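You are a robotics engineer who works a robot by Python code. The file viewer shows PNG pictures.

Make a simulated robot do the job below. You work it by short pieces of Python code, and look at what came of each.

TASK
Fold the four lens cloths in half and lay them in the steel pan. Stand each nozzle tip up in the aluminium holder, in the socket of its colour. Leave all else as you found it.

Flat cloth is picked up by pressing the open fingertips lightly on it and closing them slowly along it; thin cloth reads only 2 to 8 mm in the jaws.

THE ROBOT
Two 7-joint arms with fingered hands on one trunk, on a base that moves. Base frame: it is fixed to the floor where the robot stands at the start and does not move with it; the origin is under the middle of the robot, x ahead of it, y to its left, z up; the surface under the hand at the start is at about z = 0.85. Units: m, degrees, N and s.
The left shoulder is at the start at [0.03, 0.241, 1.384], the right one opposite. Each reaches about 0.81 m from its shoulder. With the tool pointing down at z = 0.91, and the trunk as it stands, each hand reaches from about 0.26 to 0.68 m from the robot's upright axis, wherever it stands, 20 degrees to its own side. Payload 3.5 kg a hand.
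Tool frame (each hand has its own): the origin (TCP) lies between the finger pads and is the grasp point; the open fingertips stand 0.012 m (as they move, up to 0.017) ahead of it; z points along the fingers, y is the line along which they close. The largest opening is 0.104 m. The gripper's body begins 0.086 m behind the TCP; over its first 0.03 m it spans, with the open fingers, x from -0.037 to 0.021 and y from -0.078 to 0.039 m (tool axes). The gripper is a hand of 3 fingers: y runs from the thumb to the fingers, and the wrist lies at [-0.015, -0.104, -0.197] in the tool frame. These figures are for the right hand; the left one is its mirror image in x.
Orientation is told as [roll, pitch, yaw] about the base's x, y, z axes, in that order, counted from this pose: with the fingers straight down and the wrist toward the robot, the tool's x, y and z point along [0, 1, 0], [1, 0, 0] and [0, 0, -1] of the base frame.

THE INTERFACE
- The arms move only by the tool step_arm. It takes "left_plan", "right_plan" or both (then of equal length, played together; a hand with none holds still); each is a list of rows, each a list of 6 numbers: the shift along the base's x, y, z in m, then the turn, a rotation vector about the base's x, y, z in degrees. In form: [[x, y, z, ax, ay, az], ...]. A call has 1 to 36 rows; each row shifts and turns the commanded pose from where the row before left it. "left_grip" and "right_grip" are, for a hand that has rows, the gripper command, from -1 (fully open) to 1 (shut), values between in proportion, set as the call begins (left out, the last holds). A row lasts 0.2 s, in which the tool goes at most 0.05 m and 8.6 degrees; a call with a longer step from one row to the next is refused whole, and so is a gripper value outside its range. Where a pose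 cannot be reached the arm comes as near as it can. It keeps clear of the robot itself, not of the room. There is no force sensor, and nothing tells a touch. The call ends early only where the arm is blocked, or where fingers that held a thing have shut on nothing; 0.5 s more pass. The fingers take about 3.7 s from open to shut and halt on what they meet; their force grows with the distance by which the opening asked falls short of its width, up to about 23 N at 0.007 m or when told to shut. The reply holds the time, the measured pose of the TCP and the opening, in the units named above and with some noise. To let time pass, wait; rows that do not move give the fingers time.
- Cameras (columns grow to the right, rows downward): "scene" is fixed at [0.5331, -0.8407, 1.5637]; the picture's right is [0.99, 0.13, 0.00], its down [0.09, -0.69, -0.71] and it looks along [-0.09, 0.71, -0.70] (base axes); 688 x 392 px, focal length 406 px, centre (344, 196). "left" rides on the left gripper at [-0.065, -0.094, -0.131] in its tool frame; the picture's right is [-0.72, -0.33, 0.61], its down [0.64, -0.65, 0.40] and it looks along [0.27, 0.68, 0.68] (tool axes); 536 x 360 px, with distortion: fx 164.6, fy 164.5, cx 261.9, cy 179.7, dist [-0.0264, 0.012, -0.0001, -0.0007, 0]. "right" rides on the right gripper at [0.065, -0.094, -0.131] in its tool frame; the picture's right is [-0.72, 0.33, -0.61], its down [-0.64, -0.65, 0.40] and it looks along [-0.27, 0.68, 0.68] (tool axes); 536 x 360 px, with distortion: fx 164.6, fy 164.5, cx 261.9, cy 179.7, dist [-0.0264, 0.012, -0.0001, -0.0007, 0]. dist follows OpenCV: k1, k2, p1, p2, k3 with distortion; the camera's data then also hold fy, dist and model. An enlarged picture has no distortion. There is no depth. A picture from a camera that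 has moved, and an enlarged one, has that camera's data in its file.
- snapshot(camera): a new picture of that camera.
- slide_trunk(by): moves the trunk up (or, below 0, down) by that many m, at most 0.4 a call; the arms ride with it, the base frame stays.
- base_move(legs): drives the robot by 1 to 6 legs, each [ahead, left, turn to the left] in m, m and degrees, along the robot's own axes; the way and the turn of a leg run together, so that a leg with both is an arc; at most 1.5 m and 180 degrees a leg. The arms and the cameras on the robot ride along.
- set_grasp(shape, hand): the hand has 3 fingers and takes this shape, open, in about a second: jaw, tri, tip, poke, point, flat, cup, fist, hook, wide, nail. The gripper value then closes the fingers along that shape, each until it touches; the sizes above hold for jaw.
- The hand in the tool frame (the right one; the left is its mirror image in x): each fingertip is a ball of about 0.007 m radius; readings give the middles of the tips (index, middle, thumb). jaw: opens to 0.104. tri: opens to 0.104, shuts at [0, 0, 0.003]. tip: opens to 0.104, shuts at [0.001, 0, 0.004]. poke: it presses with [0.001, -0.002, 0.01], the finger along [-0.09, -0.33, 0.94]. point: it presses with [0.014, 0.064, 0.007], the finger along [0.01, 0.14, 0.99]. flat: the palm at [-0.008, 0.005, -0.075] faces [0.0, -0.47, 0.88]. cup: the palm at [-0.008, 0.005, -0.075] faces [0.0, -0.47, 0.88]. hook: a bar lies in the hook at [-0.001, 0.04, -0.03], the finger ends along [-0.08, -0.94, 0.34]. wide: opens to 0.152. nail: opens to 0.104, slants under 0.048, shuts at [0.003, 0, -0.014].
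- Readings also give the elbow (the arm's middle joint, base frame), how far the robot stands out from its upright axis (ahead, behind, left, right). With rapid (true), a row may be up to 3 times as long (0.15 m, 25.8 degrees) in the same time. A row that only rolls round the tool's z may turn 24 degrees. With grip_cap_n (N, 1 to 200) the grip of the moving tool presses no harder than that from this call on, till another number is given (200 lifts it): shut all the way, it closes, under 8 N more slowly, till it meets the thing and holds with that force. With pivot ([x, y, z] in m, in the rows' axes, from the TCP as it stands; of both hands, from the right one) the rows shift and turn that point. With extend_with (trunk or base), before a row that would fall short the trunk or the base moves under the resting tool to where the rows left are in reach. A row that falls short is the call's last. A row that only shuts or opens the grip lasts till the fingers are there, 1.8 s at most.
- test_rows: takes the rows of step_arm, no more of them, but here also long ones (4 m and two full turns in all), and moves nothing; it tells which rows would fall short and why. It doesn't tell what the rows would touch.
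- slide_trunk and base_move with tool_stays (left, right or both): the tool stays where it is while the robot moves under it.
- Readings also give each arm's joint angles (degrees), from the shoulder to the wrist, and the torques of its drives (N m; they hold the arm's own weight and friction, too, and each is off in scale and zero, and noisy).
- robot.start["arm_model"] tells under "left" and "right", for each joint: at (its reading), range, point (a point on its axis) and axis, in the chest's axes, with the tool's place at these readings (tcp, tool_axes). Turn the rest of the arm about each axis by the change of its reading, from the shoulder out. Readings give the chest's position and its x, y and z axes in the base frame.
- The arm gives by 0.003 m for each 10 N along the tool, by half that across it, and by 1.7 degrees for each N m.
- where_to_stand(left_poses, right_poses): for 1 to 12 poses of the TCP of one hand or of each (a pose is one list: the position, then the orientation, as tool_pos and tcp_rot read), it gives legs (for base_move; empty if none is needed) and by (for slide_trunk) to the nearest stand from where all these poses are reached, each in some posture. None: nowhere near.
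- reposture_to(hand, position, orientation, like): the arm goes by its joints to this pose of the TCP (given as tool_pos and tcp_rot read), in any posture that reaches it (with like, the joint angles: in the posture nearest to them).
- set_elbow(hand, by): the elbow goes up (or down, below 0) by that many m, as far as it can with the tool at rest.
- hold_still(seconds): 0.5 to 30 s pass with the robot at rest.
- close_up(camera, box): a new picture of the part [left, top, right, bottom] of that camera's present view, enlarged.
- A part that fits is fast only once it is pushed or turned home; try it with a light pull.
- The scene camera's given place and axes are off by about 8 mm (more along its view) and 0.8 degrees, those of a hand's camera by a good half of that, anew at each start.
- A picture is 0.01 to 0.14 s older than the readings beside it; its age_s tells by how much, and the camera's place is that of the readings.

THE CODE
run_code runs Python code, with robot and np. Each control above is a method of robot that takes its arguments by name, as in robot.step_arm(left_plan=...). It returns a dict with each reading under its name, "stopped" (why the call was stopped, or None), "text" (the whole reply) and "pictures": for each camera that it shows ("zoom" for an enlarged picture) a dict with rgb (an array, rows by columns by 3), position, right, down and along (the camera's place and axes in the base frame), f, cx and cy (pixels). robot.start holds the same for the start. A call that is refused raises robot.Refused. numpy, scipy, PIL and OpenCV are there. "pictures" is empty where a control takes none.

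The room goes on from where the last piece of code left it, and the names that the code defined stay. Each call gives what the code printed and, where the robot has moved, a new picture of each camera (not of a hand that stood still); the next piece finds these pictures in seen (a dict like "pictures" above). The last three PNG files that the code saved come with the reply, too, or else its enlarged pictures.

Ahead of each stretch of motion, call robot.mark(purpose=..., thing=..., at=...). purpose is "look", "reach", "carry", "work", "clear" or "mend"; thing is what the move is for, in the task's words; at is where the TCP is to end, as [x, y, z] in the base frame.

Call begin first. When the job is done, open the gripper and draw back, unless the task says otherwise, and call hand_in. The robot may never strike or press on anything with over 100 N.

Request:
begin()

```text
The code runs in /workdir/runs/start0.
time_s: 0.0
left_tool_pos: [0.4707, -0.0449, 1.2069]
left_tcp_rot: [0.0, -0.1, 0.0]
left_finger_gap: 0.1037
left_shape: jaw
left_fingertips: [[-0.0052, 0.058, 0.0031], [0.0114, 0.0589, 0.0039], [-0.0005, -0.0594, 0.0017]]
left_joint angles: [84.6, 5.8, -78.6, 95.9, 46.5, -98.2, 82.2]
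left_joint torques: [13.91, -1.68, 6.78, 1.08, -0.52, 0.08, -0.11]
left_elbow: [0.332, 0.243, 1.353]
right_tool_pos: [0.3489, -0.4623, 1.118]
right_tcp_rot: [-0.1, 0.0, 0.1]
right_finger_gap: 0.1037
right_shape: jaw
right_fingertips: [[0.0052, 0.058, 0.0034], [-0.0105, 0.0595, 0.0033], [0.0, -0.0583, 0.0014]]
right_joint angles: [-30.9, 58.7, 38.3, 123.3, 60.8, -68.9, 12.3]
right_joint torques: [2.4, 7.75, 5.9, 2.34, -0.09, 0.63, -0.01]
right_elbow: [-0.027, -0.508, 1.253]
trunk travel left (down, up): [-0.479, 0.275]
robot x, y, heading: [-0.0014, -0.0002, -0.3]
stands out: [0.55, 0.24, 0.3, 0.58]
chest position: [0.0104, -0.0, 1.3847]
chest axes: [[0.9996, 0.0, -0.0289], [0.0, 1.0, 0.0], [0.0289, 0.0, 0.9996]]
at 0 s; pictures: scene, right, left
```

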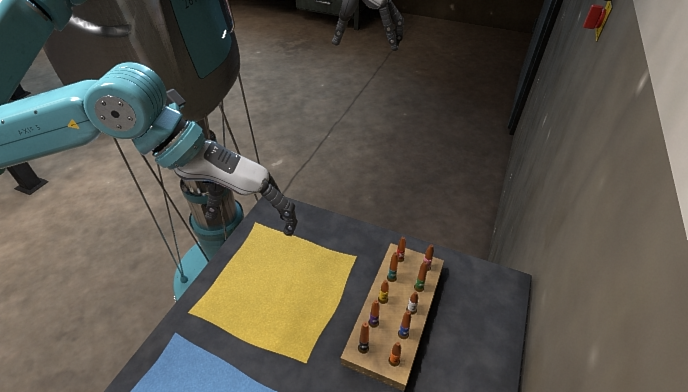

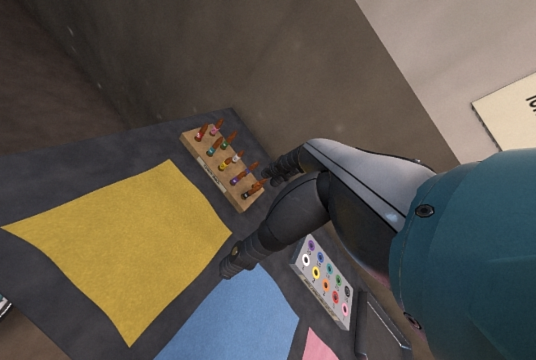

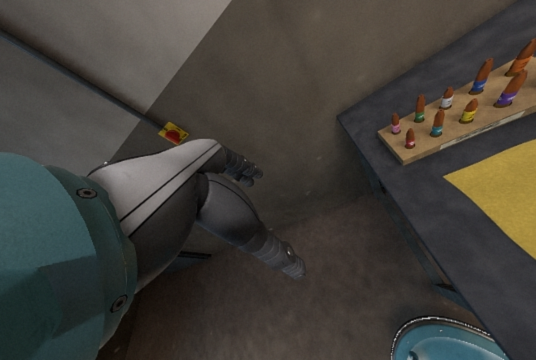

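```python
import numpy as np, cv2
from PIL import Image
print(robot.start.keys())
for k,v in robot.start.items():
    if k not in('pictures','text'): print(k,v)
for c,p in robot.start['pictures'].items():
    print(c,{k:v for k,v in p.items() if k!='rgb'})
def save(p,name,s=1):
    im=Image.fromarray(p['rgb'] if isinstance(p,dict) else p)
    if s!=1: im=im.resize((int(im.width*s),int(im.height*s)),Image.LANCZOS)
    im.save(name)
for c in ['scene','right','left']:
    save(robot.start['pictures'][c],c+'0.png',2.5)
```

```text
dict_keys(['stopped', 'text', 'time_s', 'left_tool_pos', 'left_tcp_rot', 'left_finger_gap', 'left_shape', 'left_fingertips', 'left_joint angles', 'left_joint torques', 'left_elbow', 'right_tool_pos', 'right_tcp_rot', 'right_finger_gap', 'right_shape', 'right_fingertips', 'right_joint angles', 'right_joint torques', 'right_elbow', 'trunk travel left (down, up)', 'robot x, y, heading', 'stands out', 'chest position', 'chest axes', 'pictures', 'arm_model'])
stopped None
time_s 0.0
left_tool_pos [0.4707, -0.0449, 1.2069]
left_tcp_rot [0.0, -0.1, 0.0]
left_finger_gap 0.1037
left_shape jaw
left_fingertips [[-0.0052, 0.058, 0.0031], [0.0114, 0.0589, 0.0039], [-0.0005, -0.0594, 0.0017]]
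left_joint angles [84.6, 5.8, -78.6, 95.9, 46.5, -98.2, 82.2]
left_joint torques [13.91, -1.68, 6.78, 1.08, -0.52, 0.08, -0.11]
left_elbow [0.332, 0.243, 1.353]
right_tool_pos [0.3489, -0.4623, 1.118]
right_tcp_rot [-0.1, 0.0, 0.1]
right_finger_gap 0.1037
right_shape jaw
right_fingertips [[0.0052, 0.058, 0.0034], [-0.0105, 0.0595, 0.0033], [0.0, -0.0583, 0.0014]]
right_joint angles [-30.9, 58.7, 38.3, 123.3, 60.8, -68.9, 12.3]
right_joint torques [2.4, 7.75, 5.9, 2.34, -0.09, 0.63, -0.01]
right_elbow [-0.027, -0.508, 1.253]
trunk travel left (down, up) [-0.479, 0.275]
robot x, y, heading [-0.0014, -0.0002, -0.3]
stands out [0.55, 0.24, 0.3, 0.58]
chest position [0.0104, -0.0, 1.3847]
chest axes [[0.9996, 0.0, -0.0289], [0.0, 1.0, 0.0], [0.0289, 0.0, 0.9996]]
arm_model {'left': {'at': [84.58, 5.84, -78.59, 95.94, 46.47, -98.25, 82.17], 'range': [[-66.0, 170.0], [-23.0, 147.0], [-147.0, 147.0], [2.0, 144.0], [-164.0, 164.0], [-115.0, 115.0], [-172.0, 172.0]], 'point': [[0.02, 0.1735, 0.0], [0.02, 0.2405, 0.0], [0.1096, 0.2497, -0.0085], [0.3221, 0.2432, -0.0229], [0.3521, 0.1559, -0.0076], [0.3549, -0.0297, 0.0296], [0.3893, -0.0298, -0.0133]], 'axis': [[0.0, -1.0, 0.0], [0.0944, 0.0, 0.9955], [-0.9904, -0.1018, 0.0939], [-0.0725, -0.1968, -0.9778], [-0.0149, 0.9804, -0.1963], [-0.7729, -0.1358, -0.6198], [-0.6256, 0.0004, 0.7801]], 'slides': [False, False, False, False, False, False, False], 'tcp': [0.4652, -0.0449, -0.1644], 'tool_axes': [[0.0006, 1.0, 0.0], [0.9995, -0.0006, 0.0301], [0.0301, 0.0, -0.9995]]}, 'right': {'at': [-30.89, 58.71, 38.29, 123.32, 60.84, -68.89, 12.34], 'range': [[-66.0, 170.0], [-23.0, 147.0], [-147.0, 147.0], [2.0, 144.0], [-164.0, 164.0], [-115.0, 115.0], [-172.0, 172.0]], 'point': [[0.02, -0.1735, 0.0], [0.02, -0.2405, 0.0], [-0.0041, -0.3178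, -0.0403], [-0.0333, -0.5075, -0.1329], [0.0587, -0.5152, -0.1172], [0.236, -0.4773, -0.0627], [0.2703, -0.4773, -0.1057]], 'axis': [[0.0, -1.0, 0.0], [-0.8581, 0.0, 0.5134], [-0.2666, -0.8546, -0.4457], [-0.1874, -0.4076, 0.8937], [0.9365, 0.2006, 0.2878], [0.1677, -0.9766, 0.1349], [0.6247, -0.0006, -0.7808]], 'slides': [False, False, False, False, False, False, False], 'tcp': [0.3461, -0.4623, -0.2569], 'tool_axes': [[-0.0008, 1.0, -0.0014], [0.9996, 0.0009, 0.029], [0.029, -0.0014, -0.9996]]}}
scene {'position': array([ 0.5331, -0.8407,  1.5637]), 'right': array([0.9914, 0.1312, 0.    ]), 'down': array([ 0.0917, -0.693 , -0.715 ]), 'along': array([-0.0938,  0.7089, -0.6991]), 'f': 406.0, 'cx': 344.0, 'cy': 196.0, 'age_s': 0.099}
right {'position': array([ 0.2557, -0.3977,  1.2495]), 'right': array([ 0.3276, -0.7187,  0.6133]), 'down': array([-0.6519, -0.6418, -0.4039]), 'along': array([ 0.6839, -0.2675, -0.6788]), 'f': 164.6, 'cx': 261.9, 'cy': 179.7, 'fy': 164.5, 'dist': array([-0.0264,  0.012 , -0.0001, -0.0007,  0.    ]), 'model': 'radial', 'age_s': 0.028}
left {'position': array([ 0.3778, -0.1108,  1.3384]), 'right': array([-0.3255, -0.7187, -0.6145]), 'down': array([-0.6527,  0.641 , -0.4039]), 'along': array([ 0.6841,  0.2696, -0.6777]), 'f': 164.6, 'cx': 261.9, 'cy': 179.7, 'fy': 164.5, 'dist': array([-0.0264,  0.012 , -0.0001, -0.0007,  0.    ]), 'model': 'radial', 'age_s': 0.052}
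at 0 s; pictures: scene0.png, right0.png, left0.png
```

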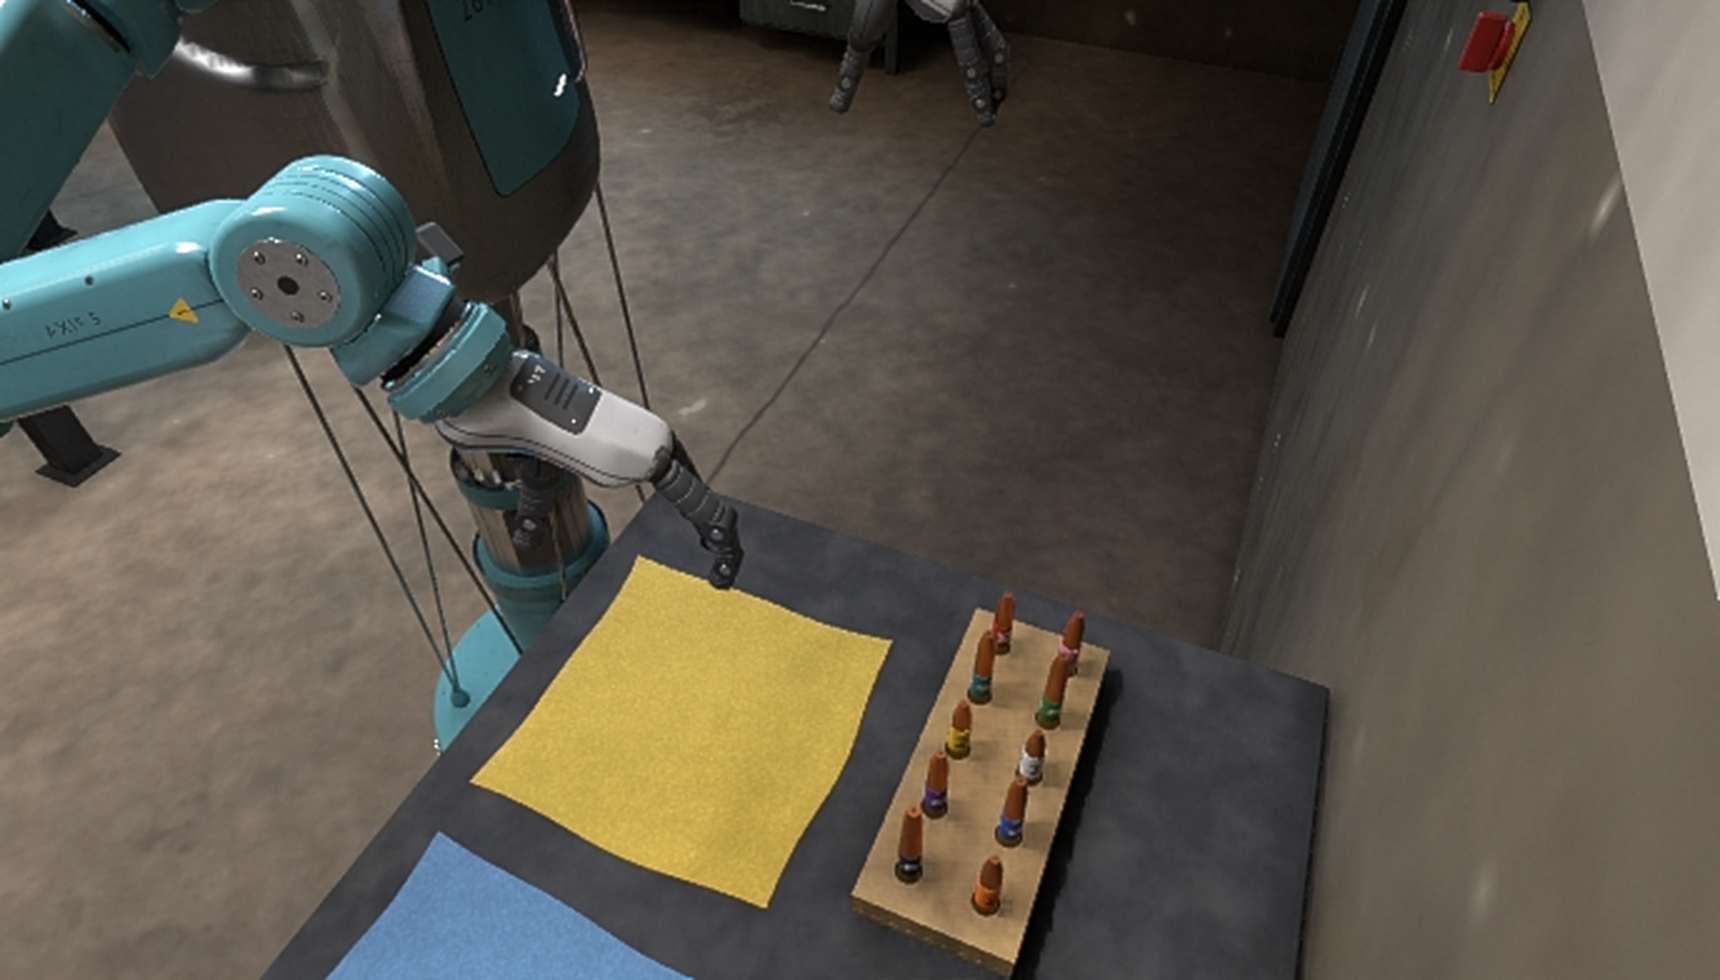

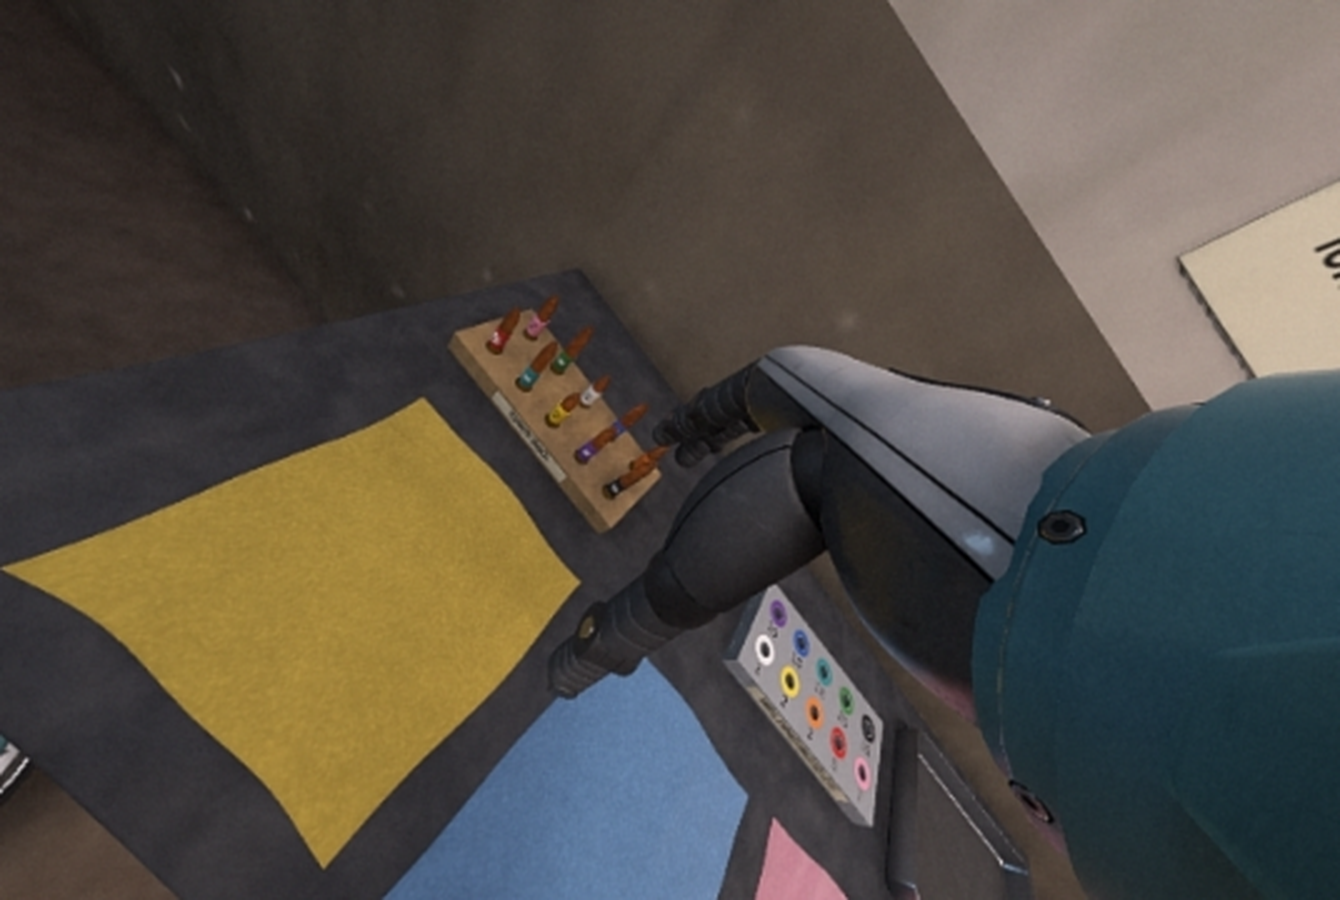

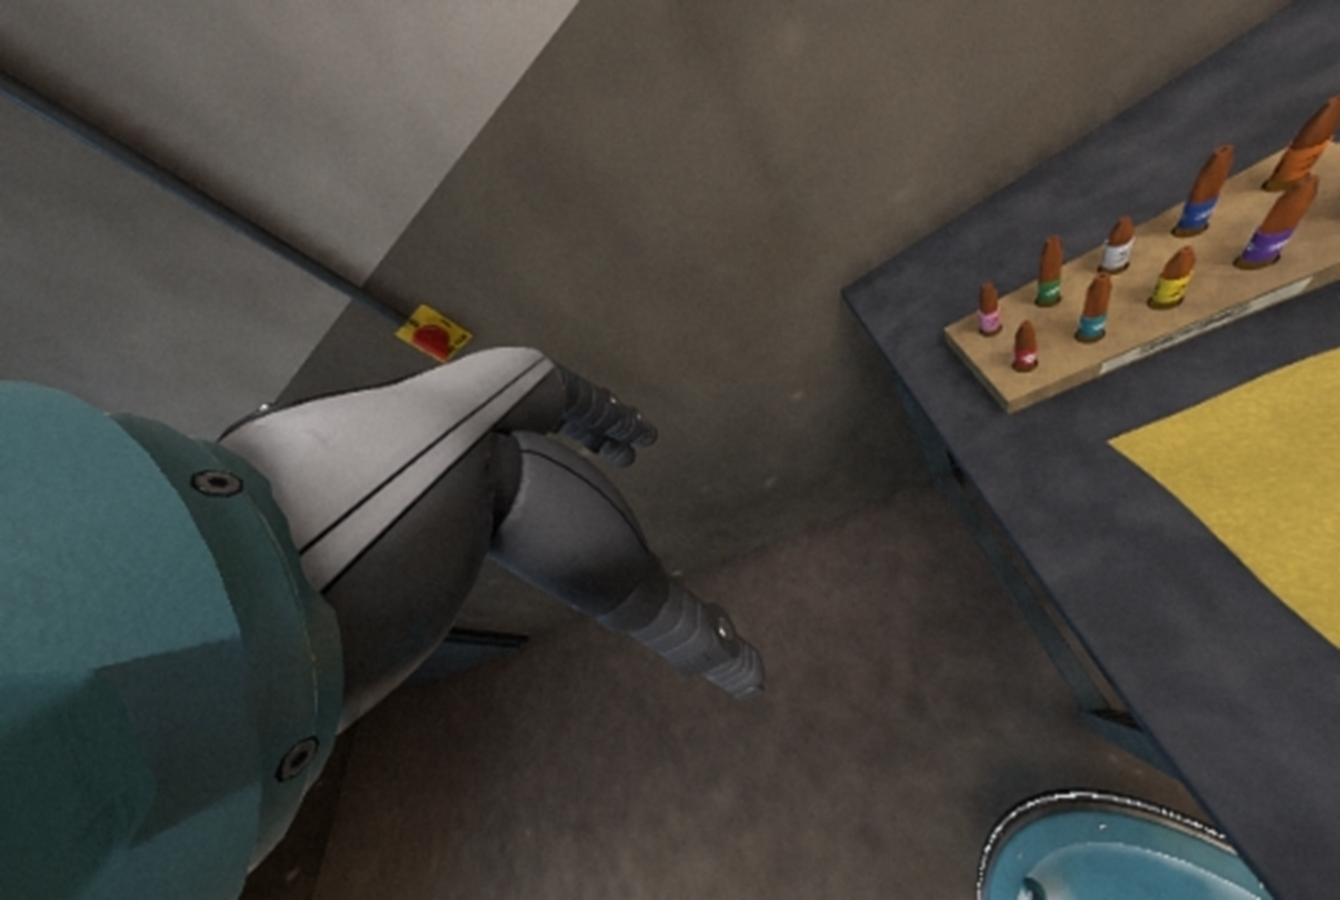

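```python
def ray(p,u,v):
    if p.get('dist') is not None and np.any(p['dist']):
        K=np.array([[p['f'],0,p['cx']],[0,p.get('fy',p['f']),p['cy']],[0,0,1]])
        x,y=cv2.undistortPoints(np.array([[[u,v]]],float),K,np.array(p['dist'],float)).ravel()
    else:
        x=(u-p['cx'])/p['f']; y=(v-p['cy'])/p.get('fy',p['f'])
    d=x*np.array(p['right'])+y*np.array(p['down'])+np.array(p['along'])
    return np.array(p['position']),d/np.linalg.norm(d)
def onz(p,u,v,z):
    o,d=ray(p,u,v); return o+d*(z-o[2])/d[2]
def proj(p,P):
    P=np.asarray(P,float); q=P-np.array(p['position'])
    Z=q@np.array(p['along']); x=q@np.array(p['right'])/Z; y=q@np.array(p['down'])/Z
    if p.get('dist') is not None and np.any(p['dist']):
        k1,k2,p1,p2,k3=p['dist']; r2=x*x+y*y; s=1+k1*r2+k2*r2*r2+k3*r2**3
        x,y=x*s+2*p1*x*y+p2*(r2+2*x*x),y*s+p1*(r2+2*y*y)+2*p2*x*y
    u=p['f']*x+p['cx']; v=p.get('fy',p['f'])*y+p['cy']
    u=np.where(Z>0.01,u,-1e4); v=np.where(Z>0.01,v,-1e4)
    return np.stack([u,v],-1)
def ortho(p,x0,x1,y0,y1,z,res=0.001,grid=0.1):
    # up = +x, right = -y
    xs=np.arange(x1,x0,-res); ys=np.arange(y1,y0,-res)
    X,Y=np.meshgrid(xs,ys,indexing='ij')
    uv=proj(p,np.stack([X,Y,np.full_like(X,z)],-1)).astype(np.float32)
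    im=cv2.remap(np.ascontiguousarray(p['rgb']),uv[...,0],uv[...,1],cv2.INTER_CUBIC)
    if grid:
        im=im.copy()
        for x in np.arange(np.ceil(x0/grid)*grid,x1,grid):
            r=int(round((x1-x)/res)); ov=im.copy(); cv2.line(ov,(0,r),(im.shape[1],r),(255,255,255),1); im=cv2.addWeighted(ov,.3,im,.7,0); cv2.putText(im,'%.2f'%x,(2,r-2),0,0.45,(0,255,0),1)
        for y in np.arange(np.ceil(y0/grid)*grid,y1,grid):
            c=int(round((y1-y)/res)); ov=im.copy(); cv2.line(ov,(c,0),(c,im.shape[0]),(255,255,255),1); im=cv2.addWeighted(ov,.3,im,.7,0); cv2.putText(im,'%.2f'%y,(c+2,12),0,0.45,(0,255,0),1)
    return im
def tri(obs):
    A=np.zeros((3,3));b=np.zeros(3)
    rs=[ray(p,u,v) for p,u,v in obs]
    for o,d in rs:
        M=np.eye(3)-np.outer(d,d);A+=M;b+=M@o
    P=np.linalg.solve(A,b)
    return P,[float(np.linalg.norm((np.eye(3)-np.outer(d,d))@(P-o))) for o,d in rs]
S0=robot.start['pictures']
save(ortho(S0['right'],0.0,1.1,-1.7,0.1,0.85,0.00125),'o_r.png')
save(ortho(S0['scene'],0.0,1.1,-1.0,0.1,0.85,0.00125),'o_s.png')
z=robot.close_up(camera='right',box=[270,210,430,360])['pictures']['zoom']; save(z,'z1.png'); print(z['rgb'].shape,{k:v for k,v in z.items() if k!='rgb'})
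```

```text
(357, 536, 3) {'position': array([ 0.2557, -0.3977,  1.2495]), 'right': array([ 0.3276, -0.7187,  0.6133]), 'down': array([-0.6519, -0.6418, -0.4039]), 'along': array([ 0.6839, -0.2675, -0.6788]), 'f': 385.1, 'cx': 58.4, 'cy': -71.2, 'age_s': 0.028}
at 0 s; pictures: o_r.png, o_s.png, z1.png
```

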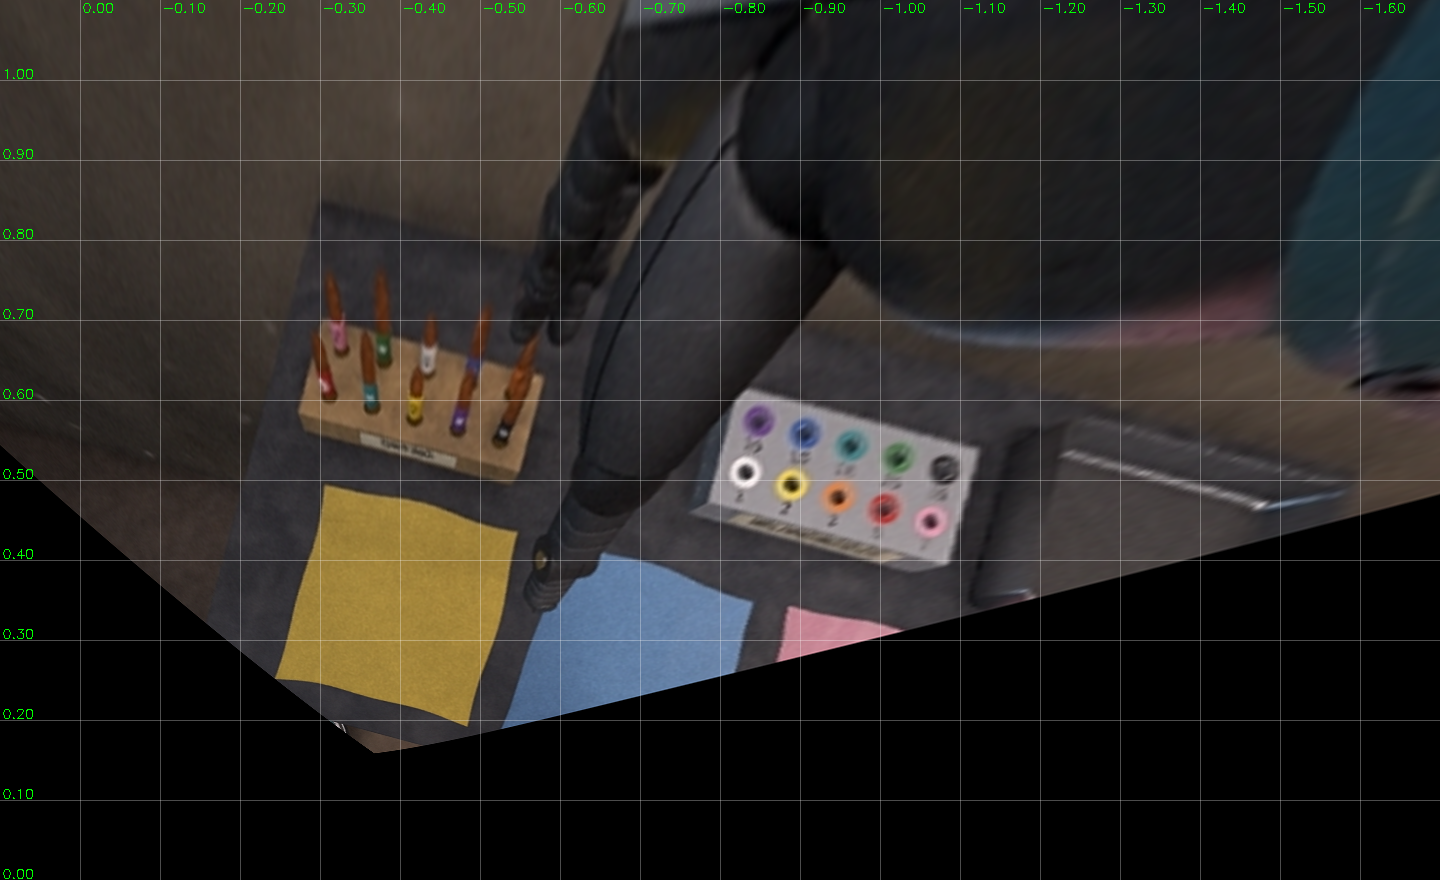

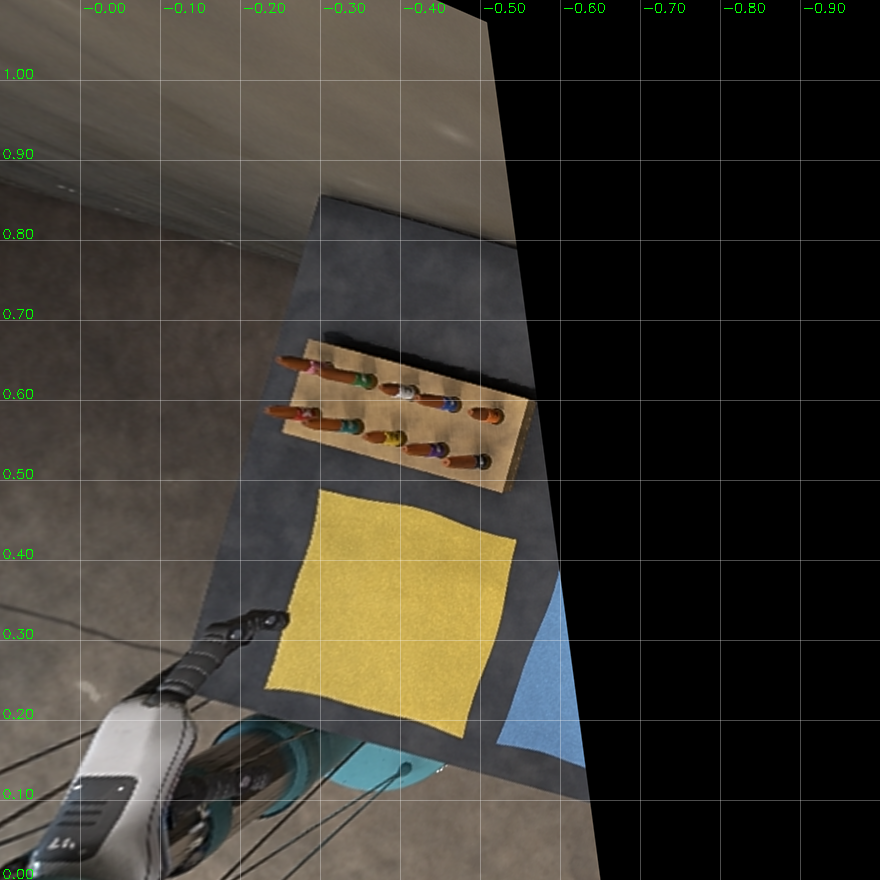

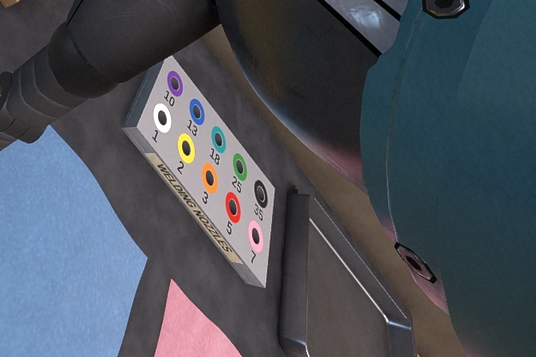

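```python
def zoom(cam,box):
    return robot.close_up(camera=cam,box=[int(b) for b in box])['pictures']['zoom']
za=zoom('scene',[320,225,470,392]); save(za,'z1.png',2)
zb=zoom('right',[170,110,280,220]); save(zb,'z2.png',2)
zc=zoom('left',[370,20,536,170]); save(zc,'z3.png',2)
for z in (za,zb,zc): print(z['rgb'].shape,z['f'],z['cx'],z['cy'])
```

```text
(392, 688, 3) 953.0 224.3 -68.1
(357, 536, 3) 529.9 387.8 226.3
(357, 536, 3) 385.7 -112.0 379.6
at 0 s; pictures: z1.png, z2.png, z3.png
```

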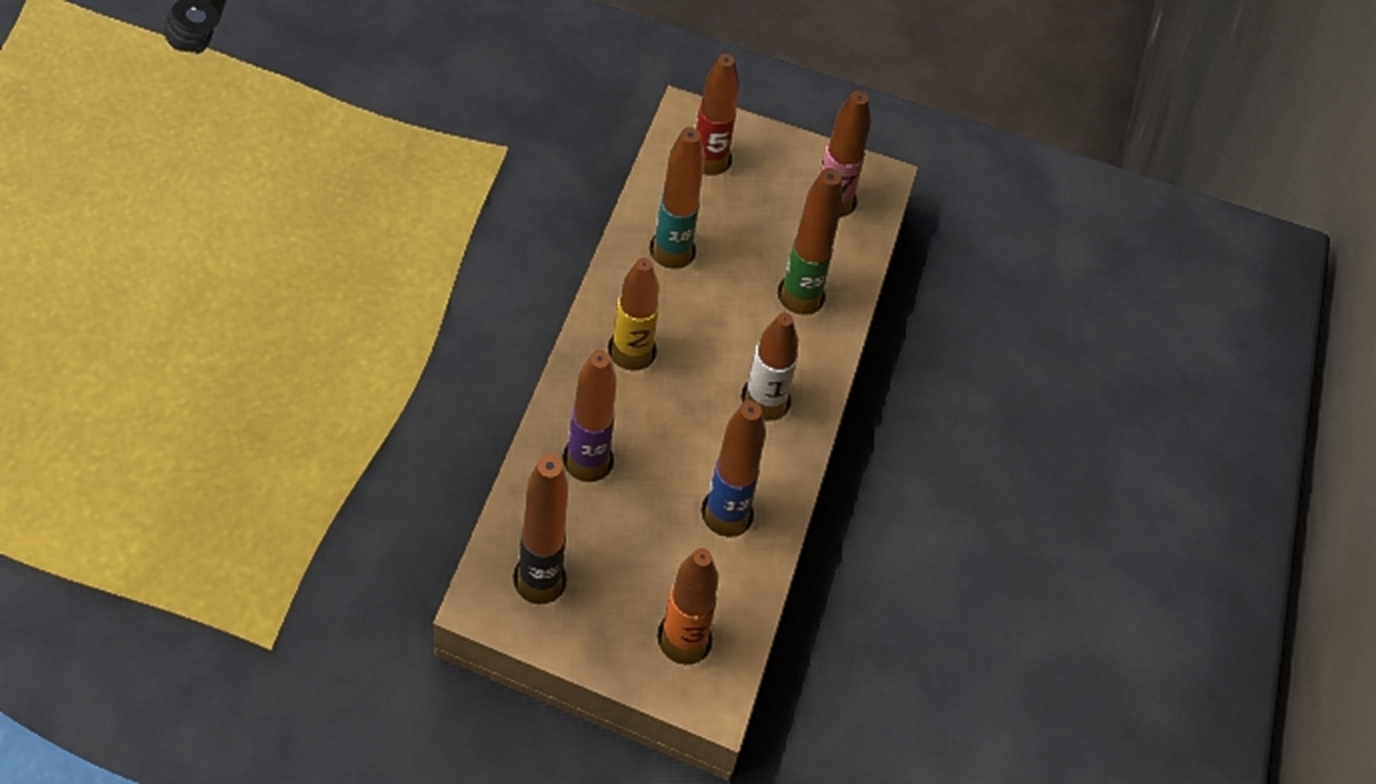

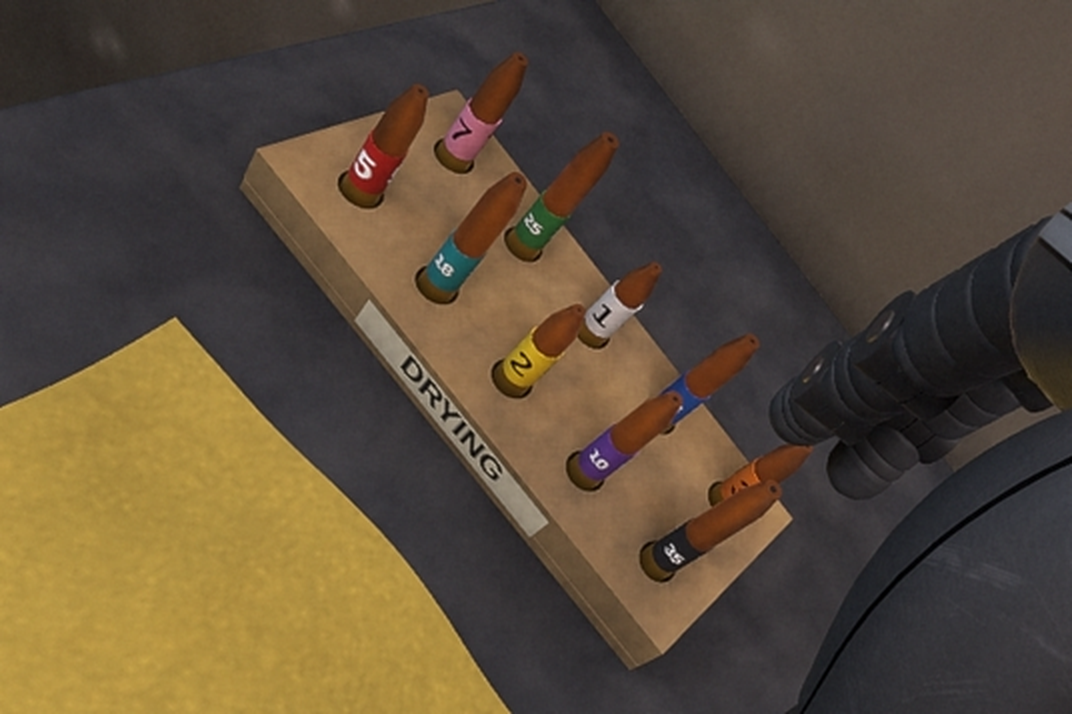

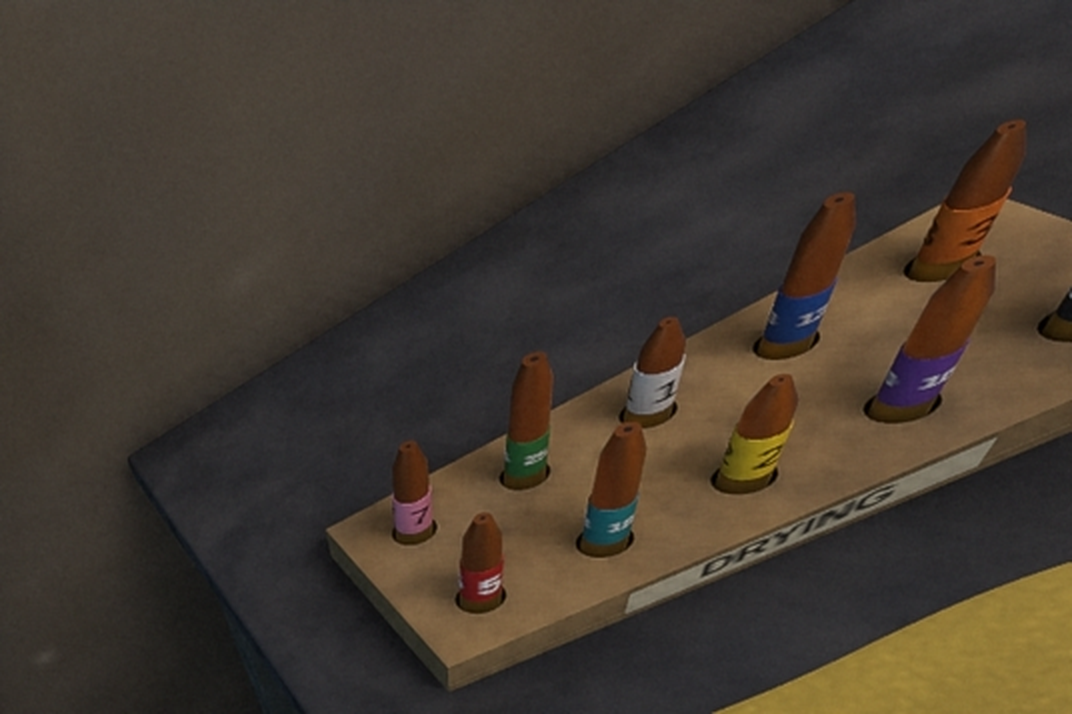

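```python
import time
z1=zoom('left',[330,150,536,360]); im=np.clip((z1['rgb']/255.)**0.6*255,0,255).astype('uint8'); save(im,'z1.png',2)
z2=zoom('scene',[80,60,330,330]); im=np.clip((z2['rgb']/255.)**0.7*255,0,255).astype('uint8'); save(im,'z2.png',2)
z3=zoom('right',[430,40,536,170]); save(z3,'z3.png',1.5)
```

```text
at 0 s; pictures: z1.png, z2.png, z3.png
```

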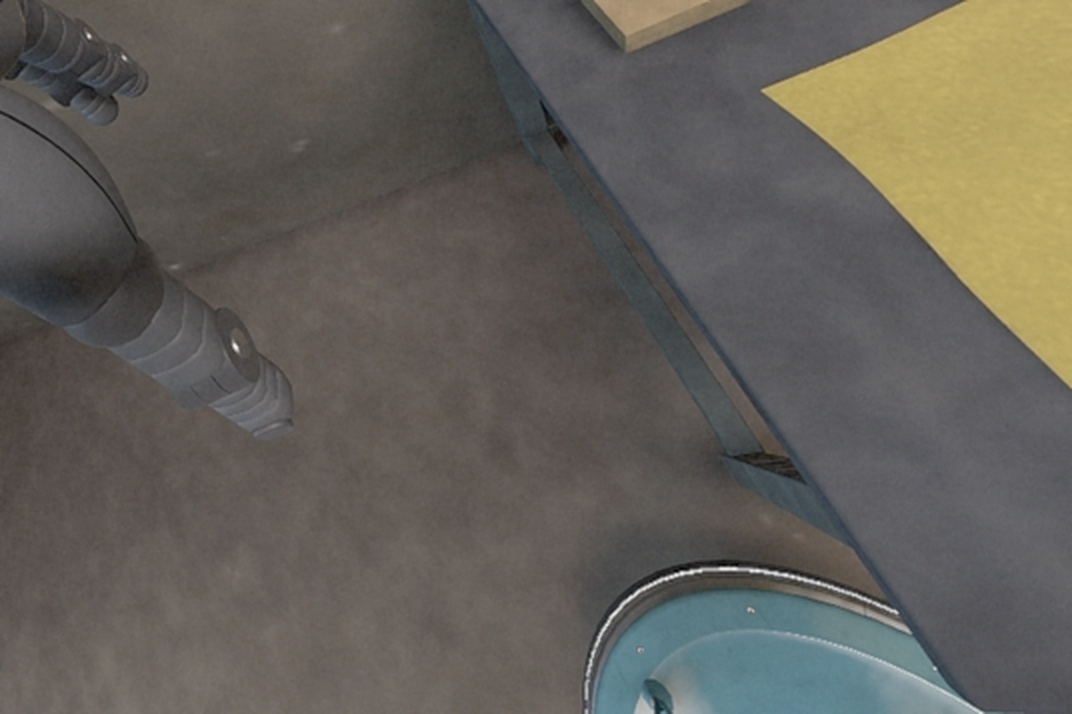

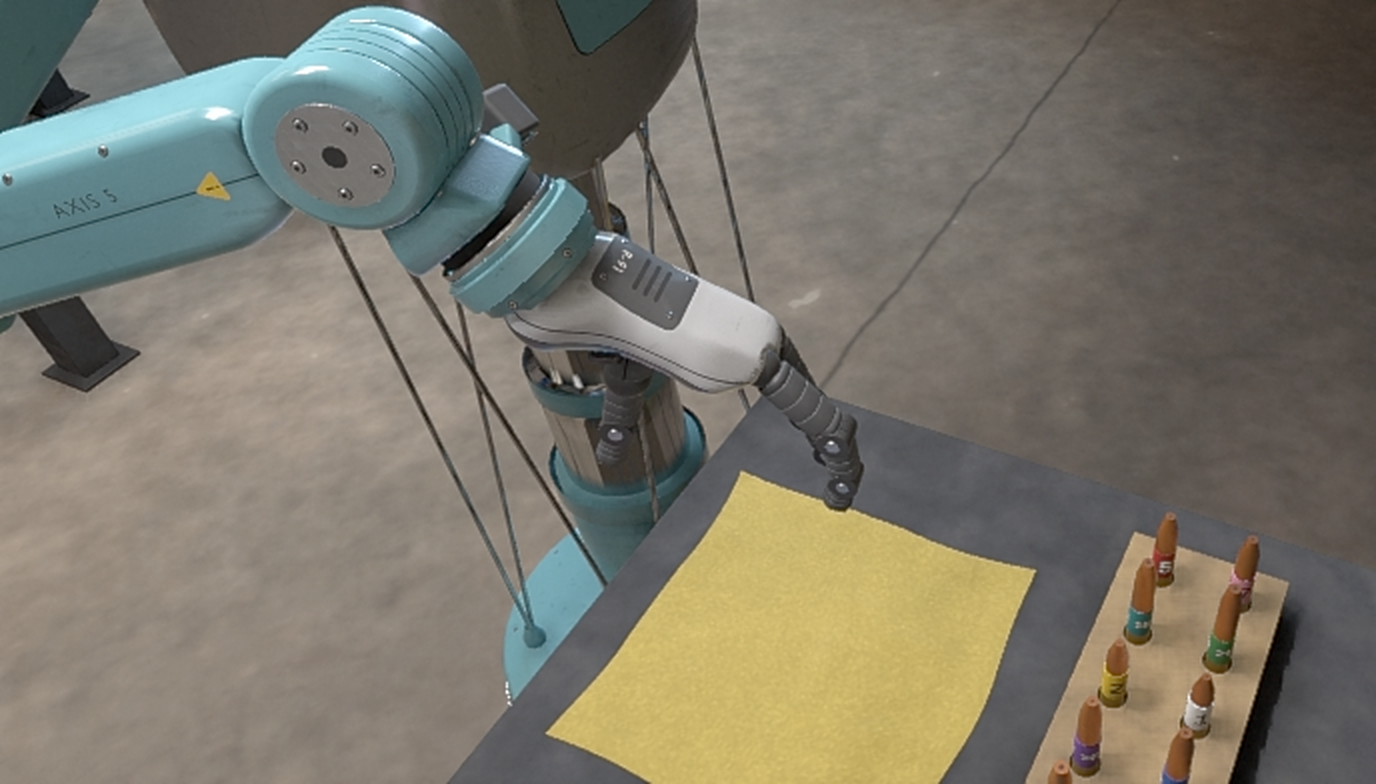

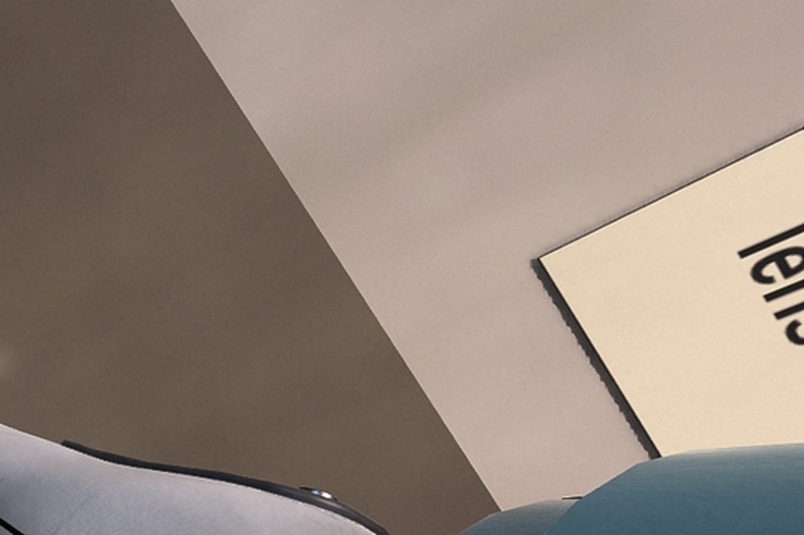

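```python
from scipy.spatial.transform import Rotation as Rot
from scipy.optimize import least_squares
A={'red':(726,61),'pink':(859,98),'teal':(690,135),'green':(831,177),'yellow':(644,265),'white':(785,320),'purple':(599,359),'blue':(751,410),'black':(549,466),'orange':(702,557),'rFL':(669,86),'rBL':(917,168),'rFR':(434,624),'rBR':(740,751),'cFL':(508,147),'tBL':(1329,235)}
B={'red':(421,89),'pink':(521,58),'teal':(518,178),'green':(611,139),'yellow':(580,309),'white':(657,267),'purple':(677,398),'blue':(753,340),'black':(774,487),'rFL':(258,149),'rBL':(458,90),'rFR':(661,653),'rBR':(792,518),'cFL':(176,318)}
C={'pink':(410,445),'red':(485,517),'green':(535,356),'teal':(629,427),'white':(671,322),'yellow':(782,378),'blue':(840,198),'purple':(980,261),'orange':(1013,125),'rFL':(449,668),'rBL':(327,530),'tBL':(128,458)}
P0={}
for k in A:
    obs=[(p,D[k][0]/2-.25,D[k][1]/2-.25) for p,D in((za,A),(zb,B),(zc,C)) if k in D]
    P,e=tri(obs);P0[k]=P;print(k,P.round(4),np.round(e,4))
for a,b in(('rFR','rFL'),('rBR','rBL')):
    d=P0[b]-P0[a];print(np.degrees(np.arctan2(d[0],d[1])),np.linalg.norm(d))
for uv in [(722,455),(735,455),(760,455),(520,135),(700,562),(585,700)]:
    print(uv,[onz(z1,uv[0]/2,uv[1]/2,z).round(3) for z in(0,0.1,0.2)])
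```

```text
red [ 0.5819 -0.3181  0.9474] [0.0013 0.002  0.0027]
pink [ 0.6358 -0.3325  0.9494] [0.0011 0.0023 0.0026]
teal [ 0.5686 -0.3673  0.9591] [0.0018 0.0017 0.0032]
green [ 0.6229 -0.3821  0.961 ] [0.0013 0.002  0.003 ]
yellow [ 0.5554 -0.4171  0.9405] [0.0026 0.0011 0.0035]
white [ 0.6092 -0.4318  0.9363] [0.002  0.0008 0.0027]
purple [ 0.5419 -0.4669  0.9521] [0.0034 0.0005 0.0038]
blue [ 0.5961 -0.4813  0.9541] [0.0028 0.0005 0.0032]
black [ 0.5261 -0.5168  0.9644] [0.0022 0.0022]
orange [ 0.5826 -0.5315  0.9416] [0.0036 0.0036]
rFL [ 0.5619 -0.2811  0.8813] [0.002  0.0028 0.0032]
rBL [ 0.6723 -0.3106  0.8793] [0.0012 0.0023 0.0028]
rFR [ 0.4897 -0.5388  0.8799] [0.0026 0.0026]
rBR [ 0.6011 -0.5688  0.8777] [0.002 0.002]
cFL [ 0.4892 -0.3083  0.8597] [0.0011 0.0011]
tBL [ 0.8593 -0.2994  0.8501] [0.0012 0.0012]
15.633403734155939 0.2676733865161158
15.411222718546002 0.2678721174437625
(722, 455) [array([ 0.314, -0.171,  0.   ]), array([ 0.319, -0.166,  0.1  ]), array([ 0.324, -0.162,  0.2  ])]
(735, 455) [array([ 0.308, -0.184,  0.   ]), array([ 0.313, -0.179,  0.1  ]), array([ 0.319, -0.173,  0.2  ])]
(760, 455) [array([ 0.297, -0.21 ,  0.   ]), array([ 0.303, -0.203,  0.1  ]), array([ 0.309, -0.195,  0.2  ])]
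(520, 135) [array([ 0.883, -0.325,  0.   ]), array([ 0.845, -0.309,  0.1  ]), array([ 0.807, -0.293,  0.2  ])]
(700, 562) [array([ 0.223, -0.043,  0.   ]), array([ 0.235, -0.048,  0.1  ]), array([ 0.246, -0.054,  0.2  ])]
(585, 700) [array([0.141, 0.216, 0.   ]), array([0.159, 0.192, 0.1  ]), array([0.176, 0.167, 0.2  ])]
at 0 s; pictures: none, as the robot has not moved
```

```python
TH=np.radians(-15.3)
RT=Rot.from_euler('z',TH).as_matrix()
def W(p): return RT@np.asarray(p,float)      # table frame (u into table, v left) -> base
def T(p): return np.asarray(p,float)@RT
R0=np.array([[0,1,0],[1,0,0],[0,0,-1.]]).T
def rotm(rpy): return Rot.from_euler('xyz',rpy,degrees=True).as_matrix()@R0
def rpy(R): return Rot.from_matrix(R@R0.T).as_euler('xyz',degrees=True)
def ori(pitch=0,yaw=0,roll=0):   # in the table frame; pitch>0: fingers point forward
    return RT@Rot.from_euler('z',yaw,degrees=True).as_matrix()@Rot.from_euler('y',-pitch,degrees=True).as_matrix()@Rot.from_euler('x',roll,degrees=True).as_matrix()@R0
AM=robot.start['arm_model']
def fk(side,q):
    m=AM[side];R=np.eye(3);t=np.zeros(3);pts=[]
    for i in range(7):
        a=np.array(m['axis'][i]);a/=np.linalg.norm(a);p=np.array(m['point'][i])
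        pts.append(R@p+t)
        Ri=Rot.from_rotvec(a*np.radians(q[i]-m['at'][i])).as_matrix()
        t=R@(p-Ri@p)+t;R=R@Ri
    return R@np.array(m['tcp'])+t,R@np.array(m['tool_axes']).T,np.array(pts)
for k in P0: print(k,T(P0[k]).round(3))
for u,pitch in[(0.42,0),(0.70,0),(0.74,0),(0.78,0),(0.82,0),(0.78,15),(0.82,15)]:
    L=[list(W([u,0.1,0.87]))+list(rpy(ori(pitch)))];Rr=[list(W([u,-0.1,0.87]))+list(rpy(ori(pitch)))]
    r=robot.where_to_stand(left_poses=L,right_poses=Rr);print(u,pitch,r['text'])
```

```text
red [ 0.645 -0.153  0.947]
pink [ 0.701 -0.153  0.949]
teal [ 0.645 -0.204  0.959]
green [ 0.702 -0.204  0.961]
yellow [ 0.646 -0.256  0.94 ]
white [ 0.702 -0.256  0.936]
purple [ 0.646 -0.307  0.952]
blue [ 0.702 -0.307  0.954]
black [ 0.644 -0.36   0.964]
orange [ 0.702 -0.359  0.942]
rFL [ 0.616 -0.123  0.881]
rBL [ 0.73  -0.122  0.879]
rFR [ 0.615 -0.391  0.88 ]
rBR [ 0.73  -0.39   0.878]
cFL [ 0.553 -0.168  0.86 ]
tBL [ 0.908 -0.062  0.85 ]
0.42 0 legs: []
by: -0.1
0.7 0 legs: [[0.0, 0.0, -15.0]]
by: -0.4
0.74 0 legs: [[0.15, 0.075, 0.0], [0.0, 0.0, -15.0]]
by: -0.3
0.78 0 legs: [[0.45, 0.075, 0.0], [0.0, 0.0, -15.0]]
by: -0.1
0.82 0 legs: [[0.45, 0.075, 0.0], [0.0, 0.0, -15.0]]
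by: -0.1
0.78 15 legs: [[0.15, 0.075, 0.0], [0.0, 0.0, -15.0]]
by: -0.3
0.82 15 legs: [[0.525, 0.075, 0.0]]
by: -0.1
at 0 s; pictures: scene
```

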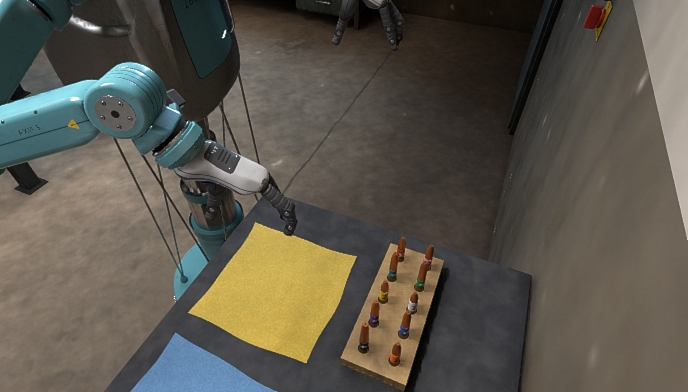

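```python
ST=robot.start
def upd(r):
    global ST
    ST=r
    if r.get('stopped'): print('STOPPED:',r['stopped'])
    return r
def show(r=None):
    r=r or ST
    b=r['robot x, y, heading']
    print('t',r['time_s'],'base',T([b[0],b[1],0])[:2].round(4),b[2],'chest',T(r['chest position']).round(3),'pitch',round(np.degrees(np.arcsin(-r['chest axes'][0][2])),1))
    for s in('left','right'):
        R=RT.T@rotm(r[s+'_tcp_rot'])
        print(' ',s,T(r[s+'_tool_pos']).round(4),rpy(R).round(1),'gap',r[s+'_finger_gap'],'elbow',T(r[s+'_elbow']).round(2),'q',r[s+'_joint angles'])
def leg_to(u,v,head=-15.3):
    x,y,h=ST['robot x, y, heading'];g=W([u,v,0]);d=np.array([g[0]-x,g[1]-y]);dh=head-h
    a=np.radians(h+dh/2);k=1/np.sinc(np.radians(dh)/2/np.pi)
    return [float(k*(np.cos(a)*d[0]+np.sin(a)*d[1])),float(k*(-np.sin(a)*d[0]+np.cos(a)*d[1])),float(dh)]
lg=leg_to(0.035,-0.288);print(lg)
robot.mark(purpose='reach',thing='yellow lens cloth',at=list(W([0.425,-0.39,0.86])))
r=upd(robot.base_move(legs=[lg]));print(r['text']);show()
```

```text
[-0.0015354505155619092, -0.29054541104706477, -15.0]
time_s: 2.3
left_tool_pos: [0.4022, -0.4503, 1.2069]
left_tcp_rot: [0.0, -0.1, -15.5]
left_finger_gap: 0.1037
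left_shape: jaw
left_fingertips: [[-0.0052, 0.058, 0.0031], [0.0114, 0.0589, 0.0039], [-0.0005, -0.0594, 0.0017]]
left_joint angles: [84.6, 5.8, -78.6, 96.0, 46.5, -98.2, 82.2]
left_joint torques: [13.44, -1.79, 6.81, 1.08, -0.5, 0.07, -0.1]
left_elbow: [0.345, -0.135, 1.352]
right_tool_pos: [0.1739, -0.8203, 1.1175]
right_tcp_rot: [0.0, 0.0, -15.4]
right_finger_gap: 0.1037
right_shape: jaw
right_fingertips: [[0.0052, 0.058, 0.0034], [-0.0105, 0.0595, 0.0033], [0.0, -0.0583, 0.0014]]
right_joint angles: [-30.9, 58.7, 38.3, 123.3, 60.8, -68.9, 12.3]
right_joint torques: [2.59, 7.96, 5.91, 2.21, -0.01, 0.63, -0.07]
right_elbow: [-0.2, -0.763, 1.253]
trunk travel left (down, up): [-0.479, 0.275]
robot x, y, heading: [-0.0431, -0.2799, -15.1]
stands out: [0.55, 0.24, 0.3, 0.58]
chest position: [-0.0296, -0.2849, 1.3847]
chest axes: [[0.9637, -0.2655, -0.0289], [0.2657, 0.9641, 0.0008], [0.0277, -0.0084, 0.9996]]
t 2.3 base [ 0.0323 -0.2814] -15.1 chest [ 0.047 -0.283  1.385] pitch 1.7
  left [ 0.5068 -0.3282  1.2069] [ 0.  -0.1 -0.2] gap 0.1037 elbow [ 0.37 -0.04  1.35] q [84.6, 5.8, -78.6, 96.0, 46.5, -98.2, 82.2]
  right [ 0.3842 -0.7453  1.1175] [ 0.   0.  -0.1] gap 0.1037 elbow [ 0.01 -0.79  1.25] q [-30.9, 58.7, 38.3, 123.3, 60.8, -68.9, 12.3]
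at 2 s; pictures: scene, right, left
```

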